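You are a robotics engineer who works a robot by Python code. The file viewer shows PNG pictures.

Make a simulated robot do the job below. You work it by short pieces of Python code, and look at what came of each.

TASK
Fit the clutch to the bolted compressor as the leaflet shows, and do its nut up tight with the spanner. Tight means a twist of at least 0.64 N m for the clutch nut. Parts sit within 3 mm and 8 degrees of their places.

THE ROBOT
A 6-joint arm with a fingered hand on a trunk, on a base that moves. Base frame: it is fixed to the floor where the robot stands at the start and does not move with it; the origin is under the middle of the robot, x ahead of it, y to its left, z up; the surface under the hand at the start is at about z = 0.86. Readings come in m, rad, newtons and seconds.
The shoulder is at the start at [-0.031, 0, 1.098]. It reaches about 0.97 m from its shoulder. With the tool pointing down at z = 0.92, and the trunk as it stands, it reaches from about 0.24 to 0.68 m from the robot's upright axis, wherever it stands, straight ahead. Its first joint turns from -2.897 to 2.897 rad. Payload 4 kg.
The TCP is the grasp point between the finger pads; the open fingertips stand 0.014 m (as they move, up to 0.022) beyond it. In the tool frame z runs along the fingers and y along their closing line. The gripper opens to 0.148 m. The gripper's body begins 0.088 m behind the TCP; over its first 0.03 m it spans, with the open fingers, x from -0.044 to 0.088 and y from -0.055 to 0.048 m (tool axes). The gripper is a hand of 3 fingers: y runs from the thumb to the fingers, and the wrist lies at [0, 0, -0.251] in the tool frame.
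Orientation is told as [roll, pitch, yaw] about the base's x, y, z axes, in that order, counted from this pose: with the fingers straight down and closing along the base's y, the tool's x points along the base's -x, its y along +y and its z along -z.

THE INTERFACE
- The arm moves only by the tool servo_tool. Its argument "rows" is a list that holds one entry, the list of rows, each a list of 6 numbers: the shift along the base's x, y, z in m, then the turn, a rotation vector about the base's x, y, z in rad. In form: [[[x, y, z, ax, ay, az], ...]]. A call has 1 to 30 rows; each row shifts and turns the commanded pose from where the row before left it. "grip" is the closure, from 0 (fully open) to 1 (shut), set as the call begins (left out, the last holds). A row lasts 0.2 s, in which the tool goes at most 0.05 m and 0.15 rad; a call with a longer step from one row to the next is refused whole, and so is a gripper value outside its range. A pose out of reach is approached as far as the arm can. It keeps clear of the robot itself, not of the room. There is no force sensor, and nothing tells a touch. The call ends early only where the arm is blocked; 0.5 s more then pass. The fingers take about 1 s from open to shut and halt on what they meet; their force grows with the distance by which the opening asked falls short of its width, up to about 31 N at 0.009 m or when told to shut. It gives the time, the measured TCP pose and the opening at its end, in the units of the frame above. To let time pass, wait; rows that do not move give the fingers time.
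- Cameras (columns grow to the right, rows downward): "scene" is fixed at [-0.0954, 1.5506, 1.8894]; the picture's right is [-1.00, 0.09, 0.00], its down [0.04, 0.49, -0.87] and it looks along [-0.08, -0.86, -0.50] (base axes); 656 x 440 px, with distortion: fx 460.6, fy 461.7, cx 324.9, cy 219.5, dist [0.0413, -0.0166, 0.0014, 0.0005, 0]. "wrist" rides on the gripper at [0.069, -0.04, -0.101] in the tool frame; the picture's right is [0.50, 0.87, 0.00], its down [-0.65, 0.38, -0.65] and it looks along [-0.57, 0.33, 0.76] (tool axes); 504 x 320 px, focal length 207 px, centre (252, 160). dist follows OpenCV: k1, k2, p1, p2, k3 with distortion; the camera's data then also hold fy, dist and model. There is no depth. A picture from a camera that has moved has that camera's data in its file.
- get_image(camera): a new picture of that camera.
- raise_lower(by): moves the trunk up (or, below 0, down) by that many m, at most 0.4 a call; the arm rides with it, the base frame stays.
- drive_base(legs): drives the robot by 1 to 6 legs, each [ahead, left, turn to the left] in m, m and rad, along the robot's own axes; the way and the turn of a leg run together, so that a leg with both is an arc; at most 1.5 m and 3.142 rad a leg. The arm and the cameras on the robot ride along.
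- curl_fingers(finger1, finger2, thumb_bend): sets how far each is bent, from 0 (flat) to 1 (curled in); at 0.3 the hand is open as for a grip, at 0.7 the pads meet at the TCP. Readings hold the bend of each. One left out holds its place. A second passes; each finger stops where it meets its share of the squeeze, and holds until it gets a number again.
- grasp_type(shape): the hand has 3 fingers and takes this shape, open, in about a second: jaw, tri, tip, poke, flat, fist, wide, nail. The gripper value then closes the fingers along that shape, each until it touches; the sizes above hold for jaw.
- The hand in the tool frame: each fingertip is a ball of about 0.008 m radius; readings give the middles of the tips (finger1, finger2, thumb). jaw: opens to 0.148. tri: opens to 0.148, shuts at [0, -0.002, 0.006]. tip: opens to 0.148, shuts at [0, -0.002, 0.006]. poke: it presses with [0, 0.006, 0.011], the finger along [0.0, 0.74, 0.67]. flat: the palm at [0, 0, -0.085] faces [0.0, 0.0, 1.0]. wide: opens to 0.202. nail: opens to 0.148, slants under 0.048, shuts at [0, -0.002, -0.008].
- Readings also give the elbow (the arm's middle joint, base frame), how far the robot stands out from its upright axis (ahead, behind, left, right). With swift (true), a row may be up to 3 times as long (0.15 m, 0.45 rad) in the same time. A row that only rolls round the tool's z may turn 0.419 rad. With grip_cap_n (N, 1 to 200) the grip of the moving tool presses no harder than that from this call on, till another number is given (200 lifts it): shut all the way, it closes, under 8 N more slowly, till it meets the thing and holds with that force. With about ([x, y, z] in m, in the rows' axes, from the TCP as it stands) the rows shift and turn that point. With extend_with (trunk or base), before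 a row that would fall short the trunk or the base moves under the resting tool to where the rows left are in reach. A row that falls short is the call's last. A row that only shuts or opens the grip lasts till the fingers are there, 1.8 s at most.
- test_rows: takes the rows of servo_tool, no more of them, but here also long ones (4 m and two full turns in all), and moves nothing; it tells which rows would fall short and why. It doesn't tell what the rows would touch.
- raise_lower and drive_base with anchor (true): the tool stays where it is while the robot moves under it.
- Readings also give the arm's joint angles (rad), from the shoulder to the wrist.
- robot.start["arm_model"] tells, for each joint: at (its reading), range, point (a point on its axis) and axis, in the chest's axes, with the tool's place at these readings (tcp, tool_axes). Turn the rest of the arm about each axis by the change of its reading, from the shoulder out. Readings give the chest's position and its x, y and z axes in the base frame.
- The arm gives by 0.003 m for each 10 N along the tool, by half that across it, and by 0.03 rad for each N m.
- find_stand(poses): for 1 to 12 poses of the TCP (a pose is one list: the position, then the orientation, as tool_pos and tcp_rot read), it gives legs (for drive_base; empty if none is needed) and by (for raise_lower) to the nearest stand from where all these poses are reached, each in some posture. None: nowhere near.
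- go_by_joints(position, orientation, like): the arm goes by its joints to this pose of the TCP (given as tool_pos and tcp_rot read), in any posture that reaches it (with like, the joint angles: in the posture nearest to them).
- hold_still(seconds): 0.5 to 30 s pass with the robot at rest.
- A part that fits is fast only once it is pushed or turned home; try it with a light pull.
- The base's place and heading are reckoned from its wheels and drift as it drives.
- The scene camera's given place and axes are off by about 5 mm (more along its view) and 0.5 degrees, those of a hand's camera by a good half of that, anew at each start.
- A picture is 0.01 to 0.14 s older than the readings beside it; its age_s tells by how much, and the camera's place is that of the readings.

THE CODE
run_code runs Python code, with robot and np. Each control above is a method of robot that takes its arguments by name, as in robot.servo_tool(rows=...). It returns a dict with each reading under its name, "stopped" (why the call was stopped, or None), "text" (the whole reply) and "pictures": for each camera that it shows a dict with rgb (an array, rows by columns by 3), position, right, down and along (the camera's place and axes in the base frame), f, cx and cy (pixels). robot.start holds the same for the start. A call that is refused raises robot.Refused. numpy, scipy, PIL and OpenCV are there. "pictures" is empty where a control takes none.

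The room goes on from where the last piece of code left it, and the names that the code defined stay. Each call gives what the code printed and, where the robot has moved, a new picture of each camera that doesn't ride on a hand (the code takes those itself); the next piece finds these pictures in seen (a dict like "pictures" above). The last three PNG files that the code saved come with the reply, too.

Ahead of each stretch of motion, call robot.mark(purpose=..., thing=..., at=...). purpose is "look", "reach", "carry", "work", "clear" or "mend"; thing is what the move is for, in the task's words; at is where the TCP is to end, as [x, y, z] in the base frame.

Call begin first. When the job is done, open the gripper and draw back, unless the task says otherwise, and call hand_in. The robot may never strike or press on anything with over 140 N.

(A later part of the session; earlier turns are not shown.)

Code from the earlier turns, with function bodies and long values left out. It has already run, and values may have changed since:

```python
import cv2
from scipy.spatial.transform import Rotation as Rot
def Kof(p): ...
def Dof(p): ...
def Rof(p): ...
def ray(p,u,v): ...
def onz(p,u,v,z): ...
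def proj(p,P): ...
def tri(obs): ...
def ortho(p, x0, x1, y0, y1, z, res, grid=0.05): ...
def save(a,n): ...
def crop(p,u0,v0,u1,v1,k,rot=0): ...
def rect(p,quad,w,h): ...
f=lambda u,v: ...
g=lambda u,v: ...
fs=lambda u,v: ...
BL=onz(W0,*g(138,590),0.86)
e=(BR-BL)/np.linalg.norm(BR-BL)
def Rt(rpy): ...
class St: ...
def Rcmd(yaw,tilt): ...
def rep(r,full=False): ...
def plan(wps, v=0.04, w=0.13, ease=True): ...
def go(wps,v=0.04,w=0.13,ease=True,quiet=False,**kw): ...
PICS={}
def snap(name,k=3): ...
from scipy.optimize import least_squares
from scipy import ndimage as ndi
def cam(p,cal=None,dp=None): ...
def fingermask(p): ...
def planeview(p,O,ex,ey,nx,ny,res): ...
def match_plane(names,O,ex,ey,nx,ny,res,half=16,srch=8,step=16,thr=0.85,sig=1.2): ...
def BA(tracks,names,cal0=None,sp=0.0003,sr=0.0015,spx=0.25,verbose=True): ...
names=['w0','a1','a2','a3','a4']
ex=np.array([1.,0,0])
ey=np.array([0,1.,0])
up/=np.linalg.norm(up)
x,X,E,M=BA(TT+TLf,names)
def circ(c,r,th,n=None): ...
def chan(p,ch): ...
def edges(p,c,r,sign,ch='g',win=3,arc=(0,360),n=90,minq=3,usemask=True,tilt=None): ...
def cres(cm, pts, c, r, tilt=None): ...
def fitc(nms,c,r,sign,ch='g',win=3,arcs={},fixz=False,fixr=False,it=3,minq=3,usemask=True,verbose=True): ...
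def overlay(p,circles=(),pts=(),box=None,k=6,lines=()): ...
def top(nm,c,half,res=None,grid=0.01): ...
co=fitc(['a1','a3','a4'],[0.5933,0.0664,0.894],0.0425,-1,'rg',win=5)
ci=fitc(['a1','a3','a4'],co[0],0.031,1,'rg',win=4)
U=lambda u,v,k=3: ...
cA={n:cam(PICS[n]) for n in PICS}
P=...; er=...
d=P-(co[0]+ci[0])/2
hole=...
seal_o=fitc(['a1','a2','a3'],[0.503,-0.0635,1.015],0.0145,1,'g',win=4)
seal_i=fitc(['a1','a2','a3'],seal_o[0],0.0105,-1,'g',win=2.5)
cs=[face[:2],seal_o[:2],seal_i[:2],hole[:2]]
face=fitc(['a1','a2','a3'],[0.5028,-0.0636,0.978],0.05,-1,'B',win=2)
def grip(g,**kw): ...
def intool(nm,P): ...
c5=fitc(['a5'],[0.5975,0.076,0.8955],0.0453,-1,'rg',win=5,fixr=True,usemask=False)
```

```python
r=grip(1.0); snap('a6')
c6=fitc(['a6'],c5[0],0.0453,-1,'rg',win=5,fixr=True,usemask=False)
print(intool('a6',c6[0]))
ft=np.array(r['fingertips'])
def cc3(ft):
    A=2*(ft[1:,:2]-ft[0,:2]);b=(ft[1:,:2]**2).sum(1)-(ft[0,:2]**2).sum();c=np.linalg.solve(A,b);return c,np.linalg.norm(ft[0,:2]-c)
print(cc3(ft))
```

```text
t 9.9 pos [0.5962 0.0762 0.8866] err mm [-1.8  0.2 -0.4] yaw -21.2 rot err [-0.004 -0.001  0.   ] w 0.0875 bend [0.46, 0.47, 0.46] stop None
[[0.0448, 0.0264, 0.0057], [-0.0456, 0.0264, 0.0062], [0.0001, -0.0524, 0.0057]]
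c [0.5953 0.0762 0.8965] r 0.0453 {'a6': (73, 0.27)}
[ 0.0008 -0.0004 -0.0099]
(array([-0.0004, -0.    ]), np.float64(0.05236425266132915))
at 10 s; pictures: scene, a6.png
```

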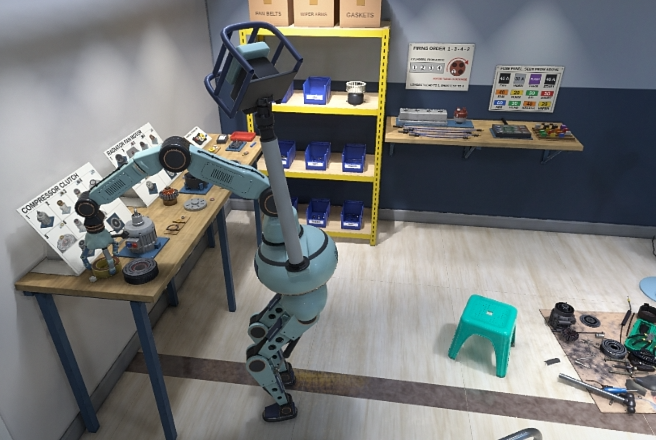

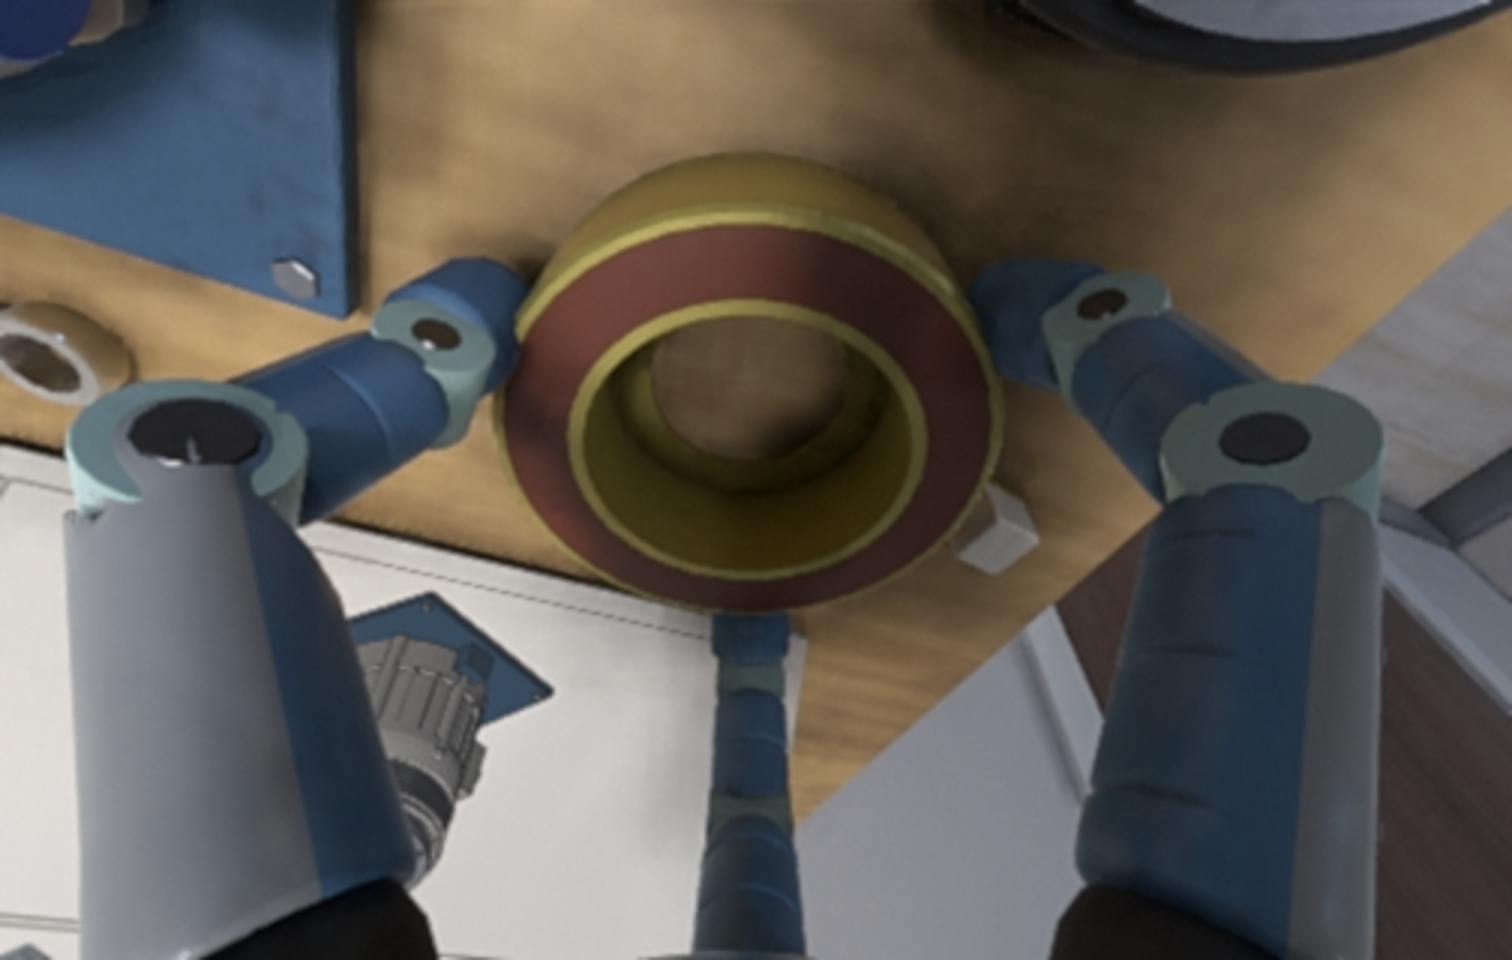

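```python
AX=np.array([0.5027,-0.0637])
L1,er=tri([(cA['a2'],240+218/10-.5,270/10-.5),(cA['a3'],140+80/6-.5,33/6-.5),(cA['a1'],255+203/9-.5,40+585/9-.5)]);print(L1,er)
L2=onz(cA['a1'],255+258/9-.5,40+467/9-.5,L1[2]);print(L2,np.linalg.norm(L1-L2))
d=(L1+L2)[:2]/2-AX;print('fork',np.degrees(np.arctan2(d[1],d[0])),np.hypot(*d))
b1=tri([(cA['a2'],240+110/10-.5,567/10-.5),(cA['a3'],140+220/6-.5,268/6-.5),(cA['a1'],255+33/9-.5,40+567/9-.5)])
b2=tri([(cA['a4'],*U(503,181)),(cA['a3'],140+771/6-.5,375/6-.5),(cam(PICS['a6']),*U(295,277))]);print(b1,b2)
d=b1[0]-b2[0];print(np.degrees(np.arctan2(d[1],d[0])))
robot.mark(purpose='carry',thing='clutch coil',at=[0.5027,-0.0637,0.999])
r=go([([0.598,0.076,0.92],-21.2),([0.585,0.06,1.05],-75)]); snap('b1')
r=go([([0.565,0.035,1.09],-105),([0.54,0.0,1.10],-140)],w=0.145); snap('b2')
r=go([([0.5027,-0.0637,1.085],-192.4)],w=0.145); snap('b3')
```

```text
[ 0.5011 -0.1208  0.9789] [array([0.04, 0.08]), array([-0.34,  0.72]), array([ 0.27, -0.35])]
[ 0.4791 -0.1154  0.9789] 0.022618225974956756
fork -103.02337977081854 0.05586396081867825
(array([ 0.5525, -0.1445,  0.8719]), [array([-0.16, -0.14]), array([ 0.2 , -0.14]), array([-0.06,  0.2 ])]) (array([ 0.5823, -0.014 ,  0.8731]), [array([ 0.02, -0.69]), array([-0.13, -0.04]), array([0.44, 1.23])])
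-102.86101521168705
t 12.3 pos [0.5833 0.0616 1.0495] err mm [-1.7  1.6 -0.5] yaw -75.0 rot err [ 0.    -0.001 -0.002] w 0.0395 bend [0.7, 0.7, 0.47] stop None
t 15.8 pos [ 0.5384 -0.0006  1.1009] err mm [-1.6 -0.6  0.9] yaw -140.0 rot err [ 0.005 -0.003 -0.001] w 0.0 bend [0.71, 0.71, 0.71] stop None
t 17.9 pos [ 0.5024 -0.0625  1.0857] err mm [-0.3  1.2  0.7] yaw -192.4 rot err [-0.002  0.002 -0.   ] w 0.0 bend [0.71, 0.71, 0.71] stop None
at 18 s; pictures: scene, b1.png, b2.png, b3.png
```

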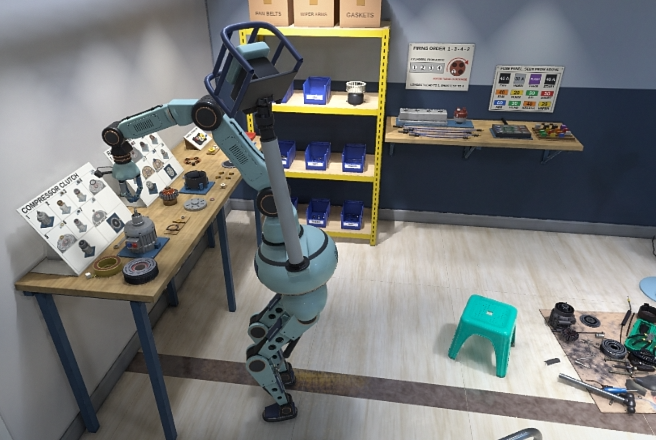

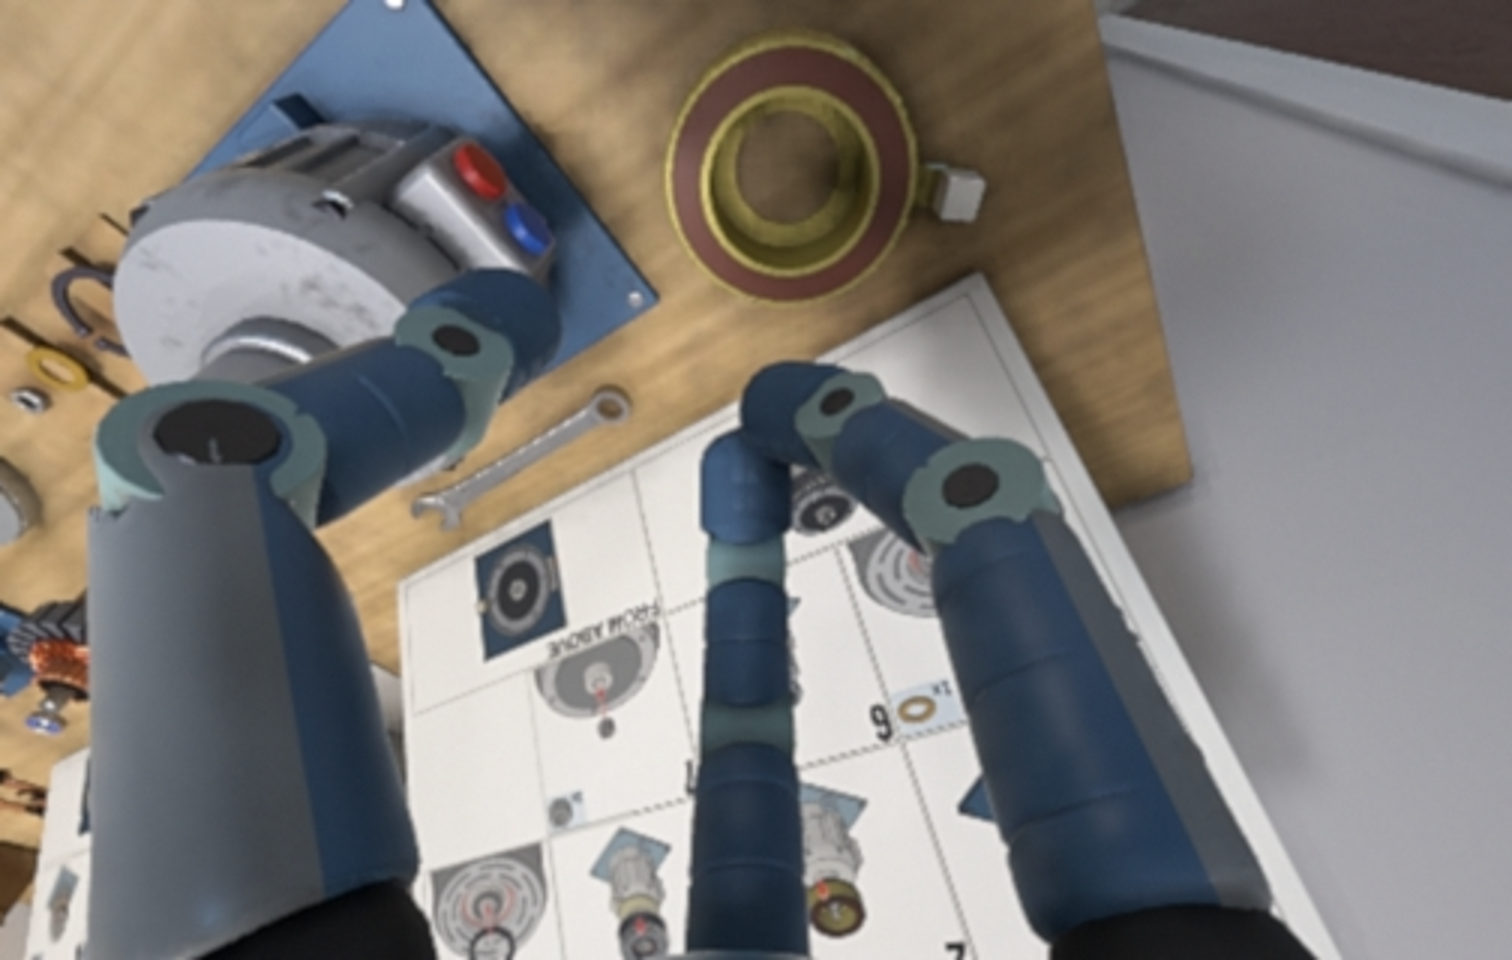

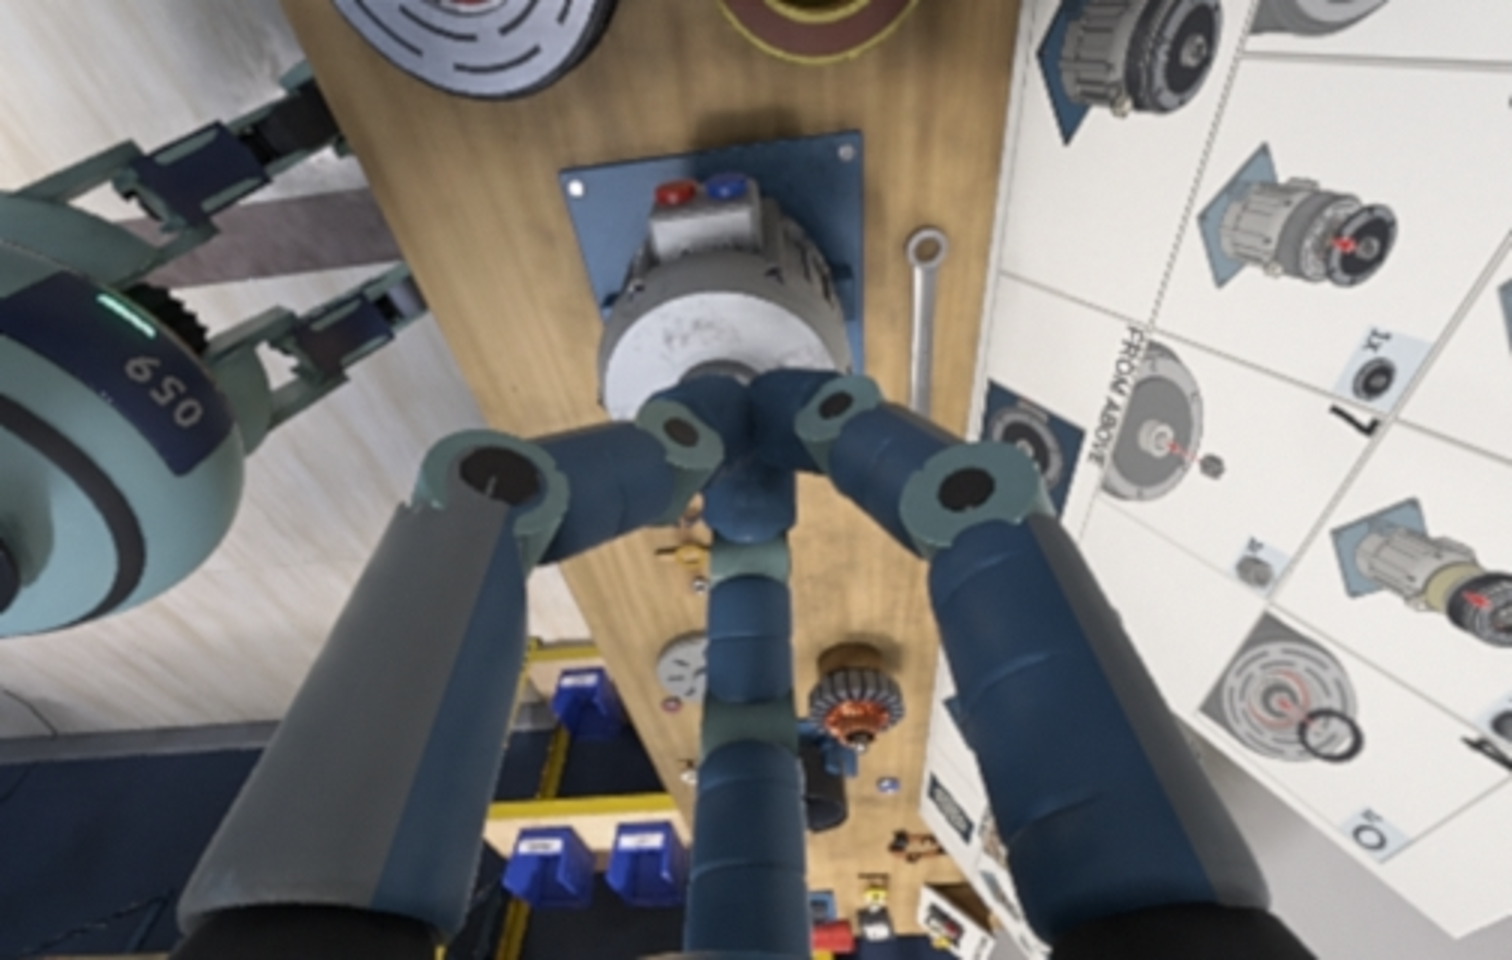

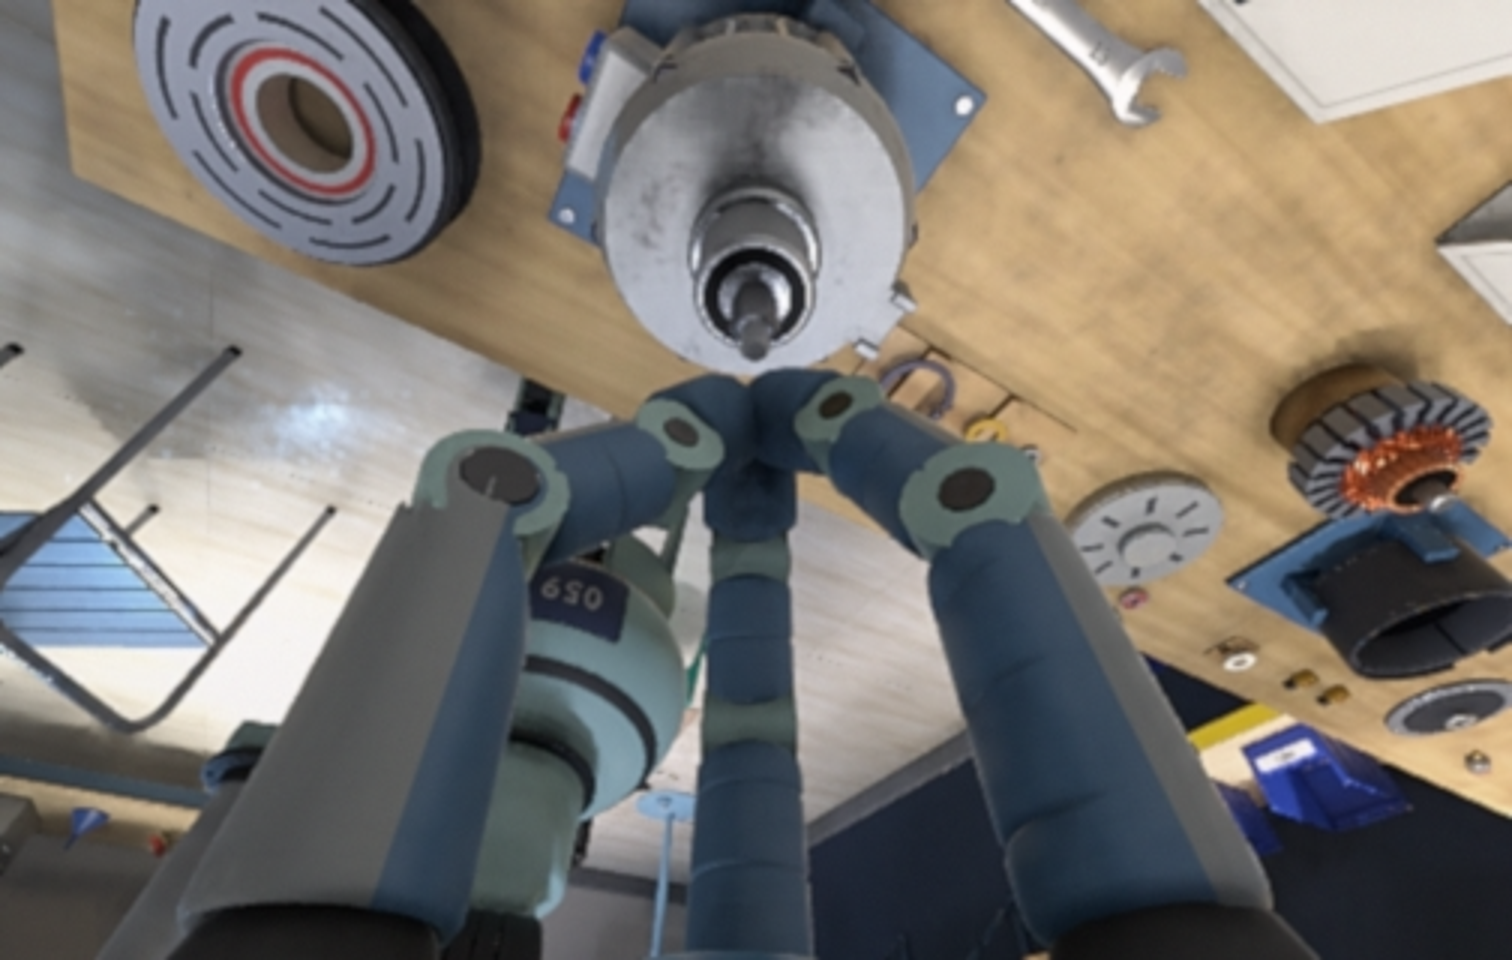

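```python
def mk_mask(p,closed):
    m=np.zeros((320,504),np.uint8)
    if closed: cv2.fillPoly(m,[np.array([[50,320],[130,160],[140,135],[205,125],[235,115],[300,118],[355,150],[430,320],[345,320],[305,185],[270,165],[272,320],[226,320],[232,180],[180,195],[160,320]])],1)
    else: cv2.fillPoly(m,[np.array([[20,320],[25,130],[130,100],[160,85],[192,100],[185,130],[115,180],[145,320]]),np.array([[226,320],[230,145],[248,116],[300,122],[358,150],[440,320],[345,320],[305,185],[270,165],[272,320]])],1)
    return m>0
PICS['b1']['mask']=mk_mask(PICS['b1'],False)
for n in('b2','b3'): PICS[n]['mask']=mk_mask(PICS[n],True)
names=['w0','a1','a2','a3','a4','a5','b1','b2','b3']
def excl(tr,names,zones):
    out=[]
    for t in tr:
        n=list(t)[0]; P=onz(cam(PICS[n]),*t[n],0.865)
        if all(np.hypot(*(P[:2]-z[:2]))>z[2] for z in np.array(zones)): out.append(t)
    return out
TT=excl(match_plane(names,np.array([0.3,-0.5,0.865]),ex,ey,500,750,0.001,thr=0.8),names,[[0.6,0.085,0.08]])
TLf=match_plane(names,BL+np.array([-0.002,0,0])-0.02*e,e,up,470,320,0.001,srch=12)
TF=match_plane(['a1','a2','a3','b1','b2','b3'],np.array([0.44,-0.125,0.9766]),ex,ey,250,250,0.0005,thr=0.8)
print(len(TT),len(TLf),len(TF))
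x,X,E,M=BA(TT+TLf,names,sp=0.0006,sr=0.002)
print(np.percentile(X[:len(TT),2],[10,25,50,75,90]))
CAL=x[:6].copy()
for i,nm in enumerate(names): PICS[nm]['dp']=x[6+6*i:12+6*i].copy()
P=onz(cam(PICS['b1']),*U(792,174),0.896);print(P)
c7=fitc(['b1'],P,0.0453,-1,'rg',win=5,fixz=True)
Pp=onz(cam(PICS['b1']),*U(964,198),0.884);d=Pp-c7[0];print(np.degrees(np.arctan2(d[1],d[0])),np.hypot(*d[:2]))
def toolray(nm,u,v):
    p=PICS[nm]; c=cam(p,dp=np.zeros(6)); R=Rt(p['rd']['tcp_rot']); return R.T@(c['position']-p['rd']['tool_pos']),R.T@ray(c,u,v)
for nm,caps in (('a3',[(1227,260),(1282,438)]),('a4',[(1180,280),(1316,440)]),('a6',[(1103,302),(1264,438)]),('b2',[(835,405),(966,488)])):
    out=[]
    for (u,v),off in zip(caps,(0.009,0.010)):
        o,d=toolray(nm,*U(u,v)); n=np.array([0.5,-0.866,0]); Q=o+d*(off-o@n)/(d@n); out.append((round(Q@[0.866,0.5,0],4),round(Q[2],4)))
    f=PICS[nm]['rd']['fingertips'][0]; print(nm,'tip',round(np.hypot(f[0],f[1]),4),f[2],'pivots',np.array(out))
save(crop(PICS['a6'],100,40,400,230,5),'o1.png')
```

```text
249 325 14
cal mm/mrad [ 1.263   0.934   0.6627 -6.7699  4.5043 -3.3283] +- [0.3878 1.9841 2.2885 1.1591 1.4263 1.7262] med err 0.07334499208663879
w0 386 [-0.28 -0.24 -0.07  0.39  0.2   0.71]
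a1 450 [ 0.04  0.18  0.41 -0.16 -0.31 -0.22]
a2 253 [ 0.22  0.64 -0.08  0.73 -0.03  0.12]
a3 229 [-0.31 -0.86 -0.62 -2.23  0.94 -1.2 ]
a4 57 [-0.46  0.1   0.44  1.07  0.3   1.68]
a5 19 [ 0.57  0.1   0.03 -0.66  0.1   0.05]
b1 113 [ 0.19  0.01 -0.06  0.46 -0.88 -0.2 ]
b2 172 [ 0.16 -0.37  0.08 -0.45 -0.08 -1.93]
b3 131 [-0.12  0.43 -0.14 -0.04  1.03  1.54]
[0.8646 0.8655 0.8658 0.871  0.8778]
[0.5893 0.0785 0.896 ]
c [0.5929 0.0743 0.896 ] r 0.0453 {'b1': (90, 0.21)}
39.706321233905 0.072135371097322
a3 tip 0.082 0.0052 pivots [[ 0.0774 -0.026 ]
 [ 0.0663 -0.0567]]
a4 tip 0.067 0.006 pivots [[ 0.071  -0.0227]
 [ 0.0671 -0.0559]]
a6 tip 0.052 0.0057 pivots [[ 0.0625 -0.0205]
 [ 0.0641 -0.0539]]
b2 tip 0.0055 0.0061 pivots [[ 0.0222 -0.0126]
 [ 0.0373 -0.0433]]
at 18 s; pictures: o1.png
```

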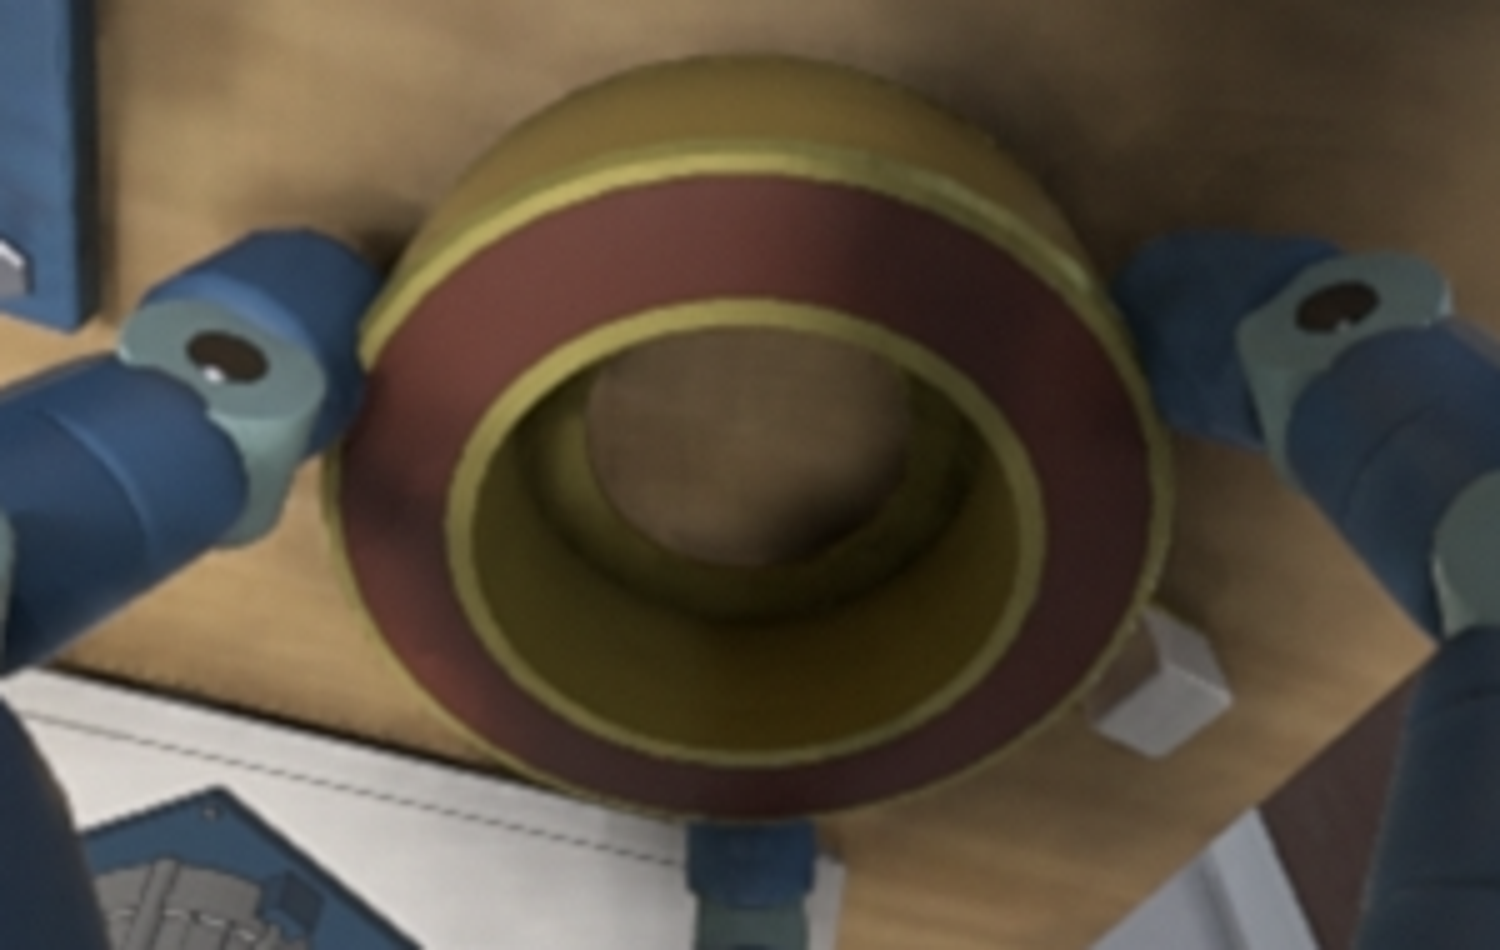

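```python
cA={n:cam(PICS[n]) for n in PICS}
print('blue cap',tri([(cA['b1'],*U(526,229)),(cA['b2'],*U(727,187)),(cA['b3'],*U(592,55))]))
print('red cap',tri([(cA['b1'],*U(479,170)),(cA['b2'],*U(675,193)),(cA['b3'],*U(570,117))]))
seal_o=fitc(['a1','a2','a3','b3'],[0.503,-0.0635,1.016],0.0149,1,'g',win=2)
seal_i=fitc(['a1','a2','a3','b3'],seal_o[0],0.0105,-1,'g',win=2)
face=fitc(['a1','a2','a3','b1','b2','b3'],[0.5028,-0.0636,0.9766],0.0503,-1,'B',win=2)
Pp=onz(cA['b3'],*U(305,123),0.897);print(Pp)
pr=fitc(['b3'],Pp,0.0265,-1,'rg',win=5,fixz=True)
save(np.hstack([top('b1',[0.55,0.03,0.935],0.1,grid=0.02),top('b3',[0.55,0.03,0.935],0.1,grid=0.02)]),'o1.png')
save(crop(PICS['b3'],30,0,330,130,5),'o2.png')
save(crop(PICS['b2'],330,150,504,310,8,90),'o3.png')
```

```text
blue cap (array([0.5297, 0.0039, 0.9259]), [array([0.56, 0.25]), array([ 0.18, -0.1 ]), array([0.03, 0.96])])
red cap (array([0.508 , 0.0091, 0.9249]), [array([0.38, 0.37]), array([ 0.04, -0.3 ]), array([0.12, 0.69])])
c [ 0.5028 -0.0643  1.0175] r 0.0148 {'a1': (88, 0.2), 'a2': (63, 0.1), 'a3': (54, 0.51), 'b3': (82, 0.3)}
c [ 0.5029 -0.0642  1.017 ] r 0.0104 {'a1': (84, 0.1), 'a2': (77, 0.11), 'a3': (57, 0.33), 'b3': (74, 0.54)}
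c [ 0.5029 -0.0643  0.9775] r 0.0500 {'a1': (82, 0.21), 'a2': (50, 0.19), 'a3': (43, 0.29), 'b1': (36, 0.39), 'b2': (34, 0.2), 'b3': (63, 0.29)}
[0.4654 0.1183 0.897 ]
c [0.464  0.1183 0.897 ] r 0.0269 {'b3': (90, 0.1)}
at 18 s; pictures: o1.png, o2.png, o3.png
```

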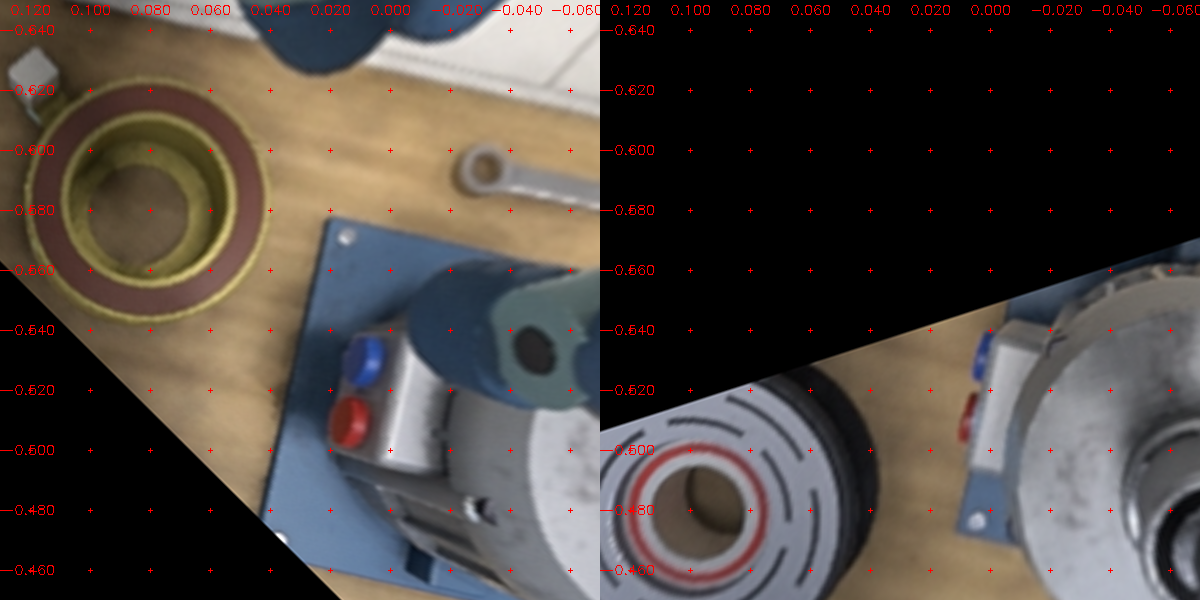

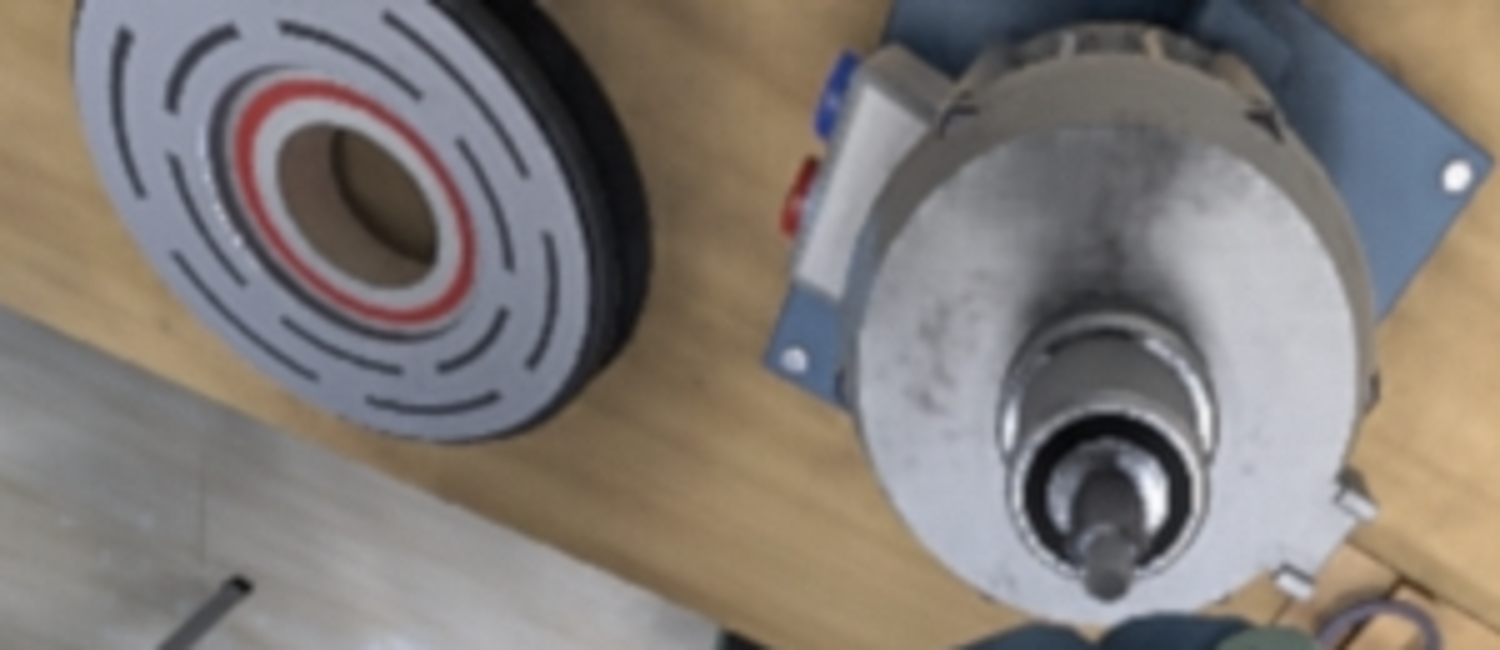

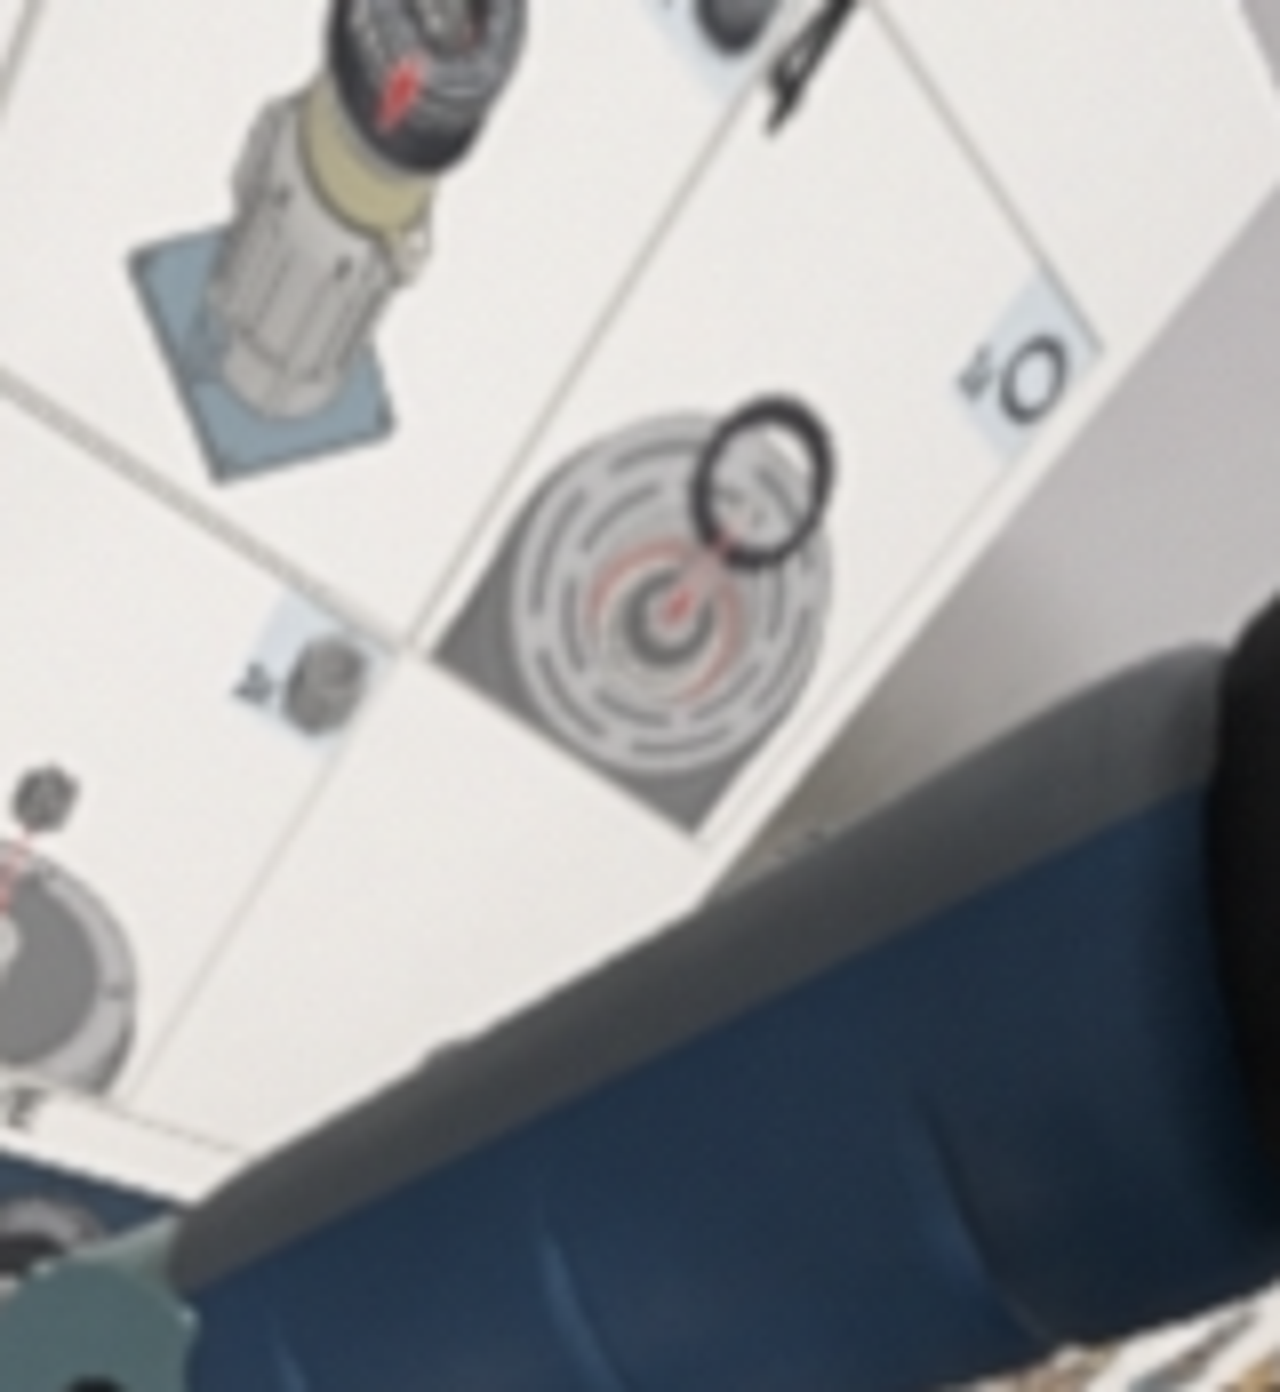

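```python
robot.mark(purpose='mend',thing='clutch coil',at=[0.593,0.0743,0.883])
r=go([([0.56,0.03,1.09],-95),([0.593,0.0743,1.02],-40),([0.593,0.0743,0.95],-26)],w=0.145,grip=0.2); snap('c1')
c8=fitc(['b1','c1'],c7[0],0.0453,-1,'rg',win=4)
c8=fitc(['c1'],c7[0],0.0453,-1,'rg',win=4,fixz=True)
```

```text
t 22.7 pos [0.5925 0.0744 0.9488] err mm [-0.5  0.1 -1.2] yaw -26.0 rot err [ 0.001  0.002 -0.   ] w 0.1148 bend [0.38, 0.38, 0.39] stop None
c [0.5926 0.0745 0.8954] r 0.0456 {'b1': (90, 0.29), 'c1': (73, 0.28)}
c [0.5922 0.0746 0.896 ] r 0.0453 {'c1': (74, 0.22)}
at 23 s; pictures: scene, c1.png
```

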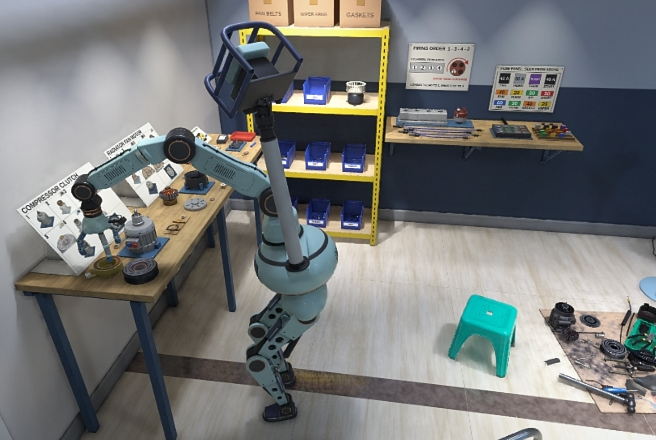

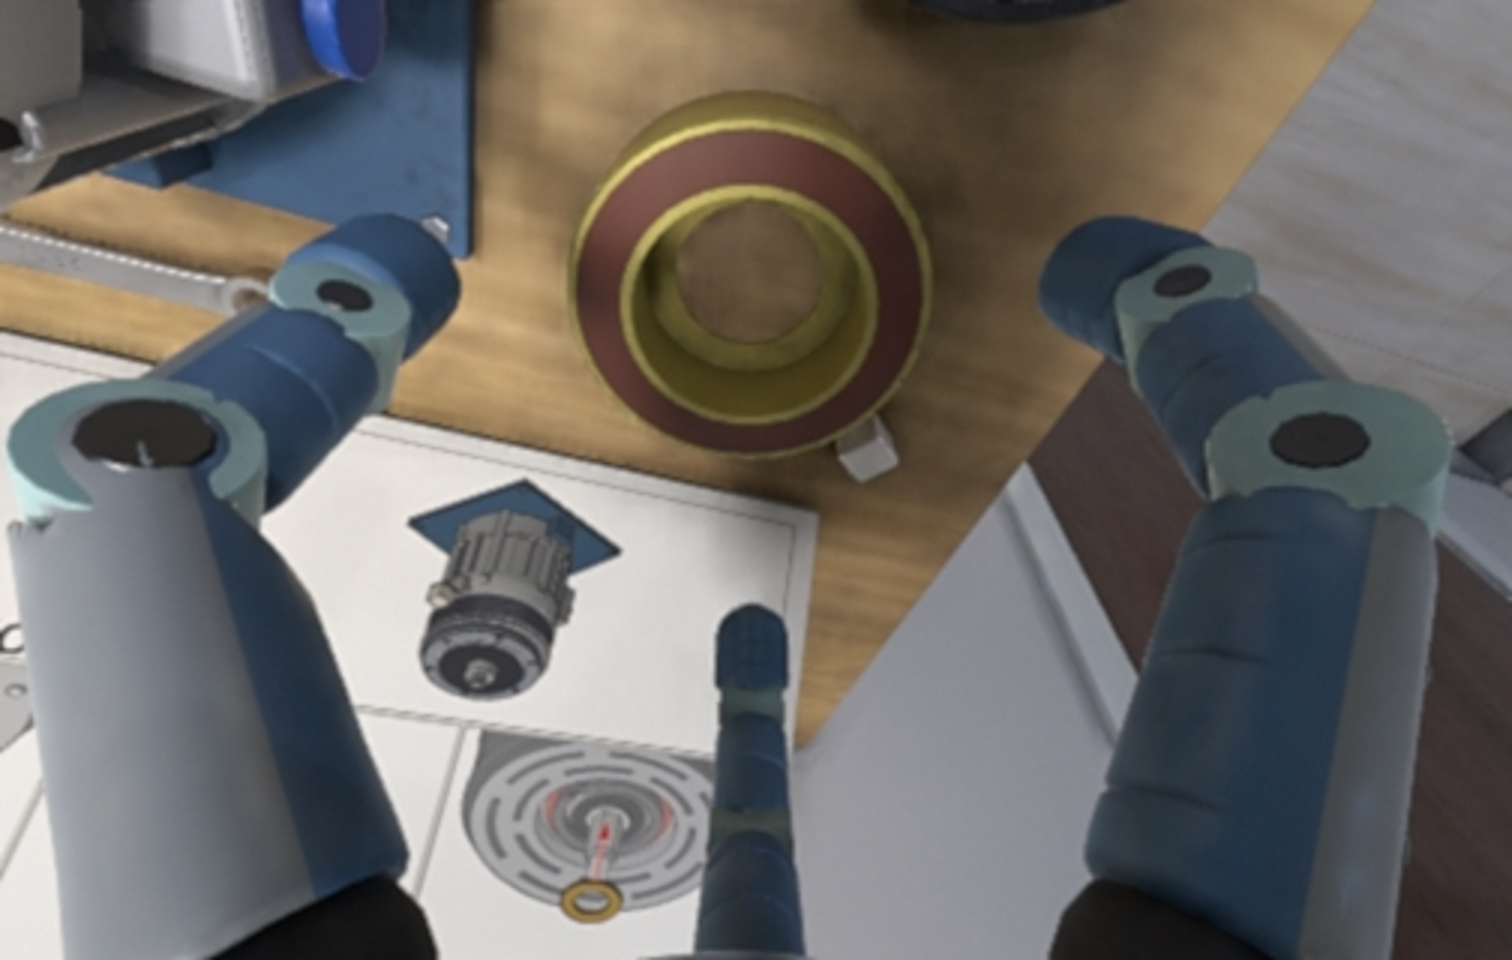

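```python
def coil_in_hand(nm,guess=None):
    rd=PICS[nm]['rd']; g=np.array(rd['tool_pos'])+[0,0,0.013] if guess is None else np.array(rd['tool_pos'])+Rt(rd['tcp_rot'])@guess
    a=fitc([nm],g,0.0453,-1,'rg',win=6,fixr=True,usemask=False,verbose=False)
    return intool(nm,a[0])
r=go([([0.593,0.0745,0.883],-26)],v=0.03)
r=grip(1.0); snap('c2',0); h=coil_in_hand('c2'); print(h)
r=go([([0.593,0.0745,0.891],-26)],v=0.004,ease=False); print(r['fingertips']); snap('c3'); h=coil_in_hand('c3',h); print(h)
r=robot.hold_still(seconds=1.0); rep(r); print(r['fingertips']); snap('c4'); h=coil_in_hand('c4',h); print(h)
```

```text
t 23.8 pos [0.5917 0.075  0.8825] err mm [-1.3  0.5 -0.5] yaw -26.0 rot err [ 0.     0.    -0.002] w 0.1148 bend [0.38, 0.38, 0.39] stop None
t 25.5 pos [0.5921 0.0755 0.8828] err mm [-0.9  1.  -0.2] yaw -26.0 rot err [ 0.001 -0.    -0.001] w 0.0877 bend [0.47, 0.46, 0.45] stop None
[[0.0452, 0.0249, 0.0056], [-0.0457, 0.0255, 0.0059], [-0.0007, -0.0528, 0.0062]]
[ 0.0001  0.001  -0.0139]
t 26.4 pos [0.592  0.0759 0.8881] err mm [-1.   1.4 -2.9] yaw -26.0 rot err [ 0.001  0.002 -0.002] w 0.0875 bend [0.47, 0.46, 0.45] stop None
[[0.0442, 0.0251, 0.0052], [-0.0457, 0.0255, 0.0059], [-0.0007, -0.0528, 0.0062]]
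[-0.0007 -0.0013 -0.0149]
t 27.4 pos [0.5915 0.075  0.8903] err mm [-1.5  0.5 -0.7] yaw -26.0 rot err [ 0.     0.    -0.002] w 0.0875 bend [0.47, 0.46, 0.45] stop None
[[0.0442, 0.0251, 0.0052], [-0.0457, 0.0255, 0.0059], [-0.0007, -0.0528, 0.0062]]
[-0.0006 -0.     -0.0137]
at 27 s; pictures: scene, c3.png, c4.png
```

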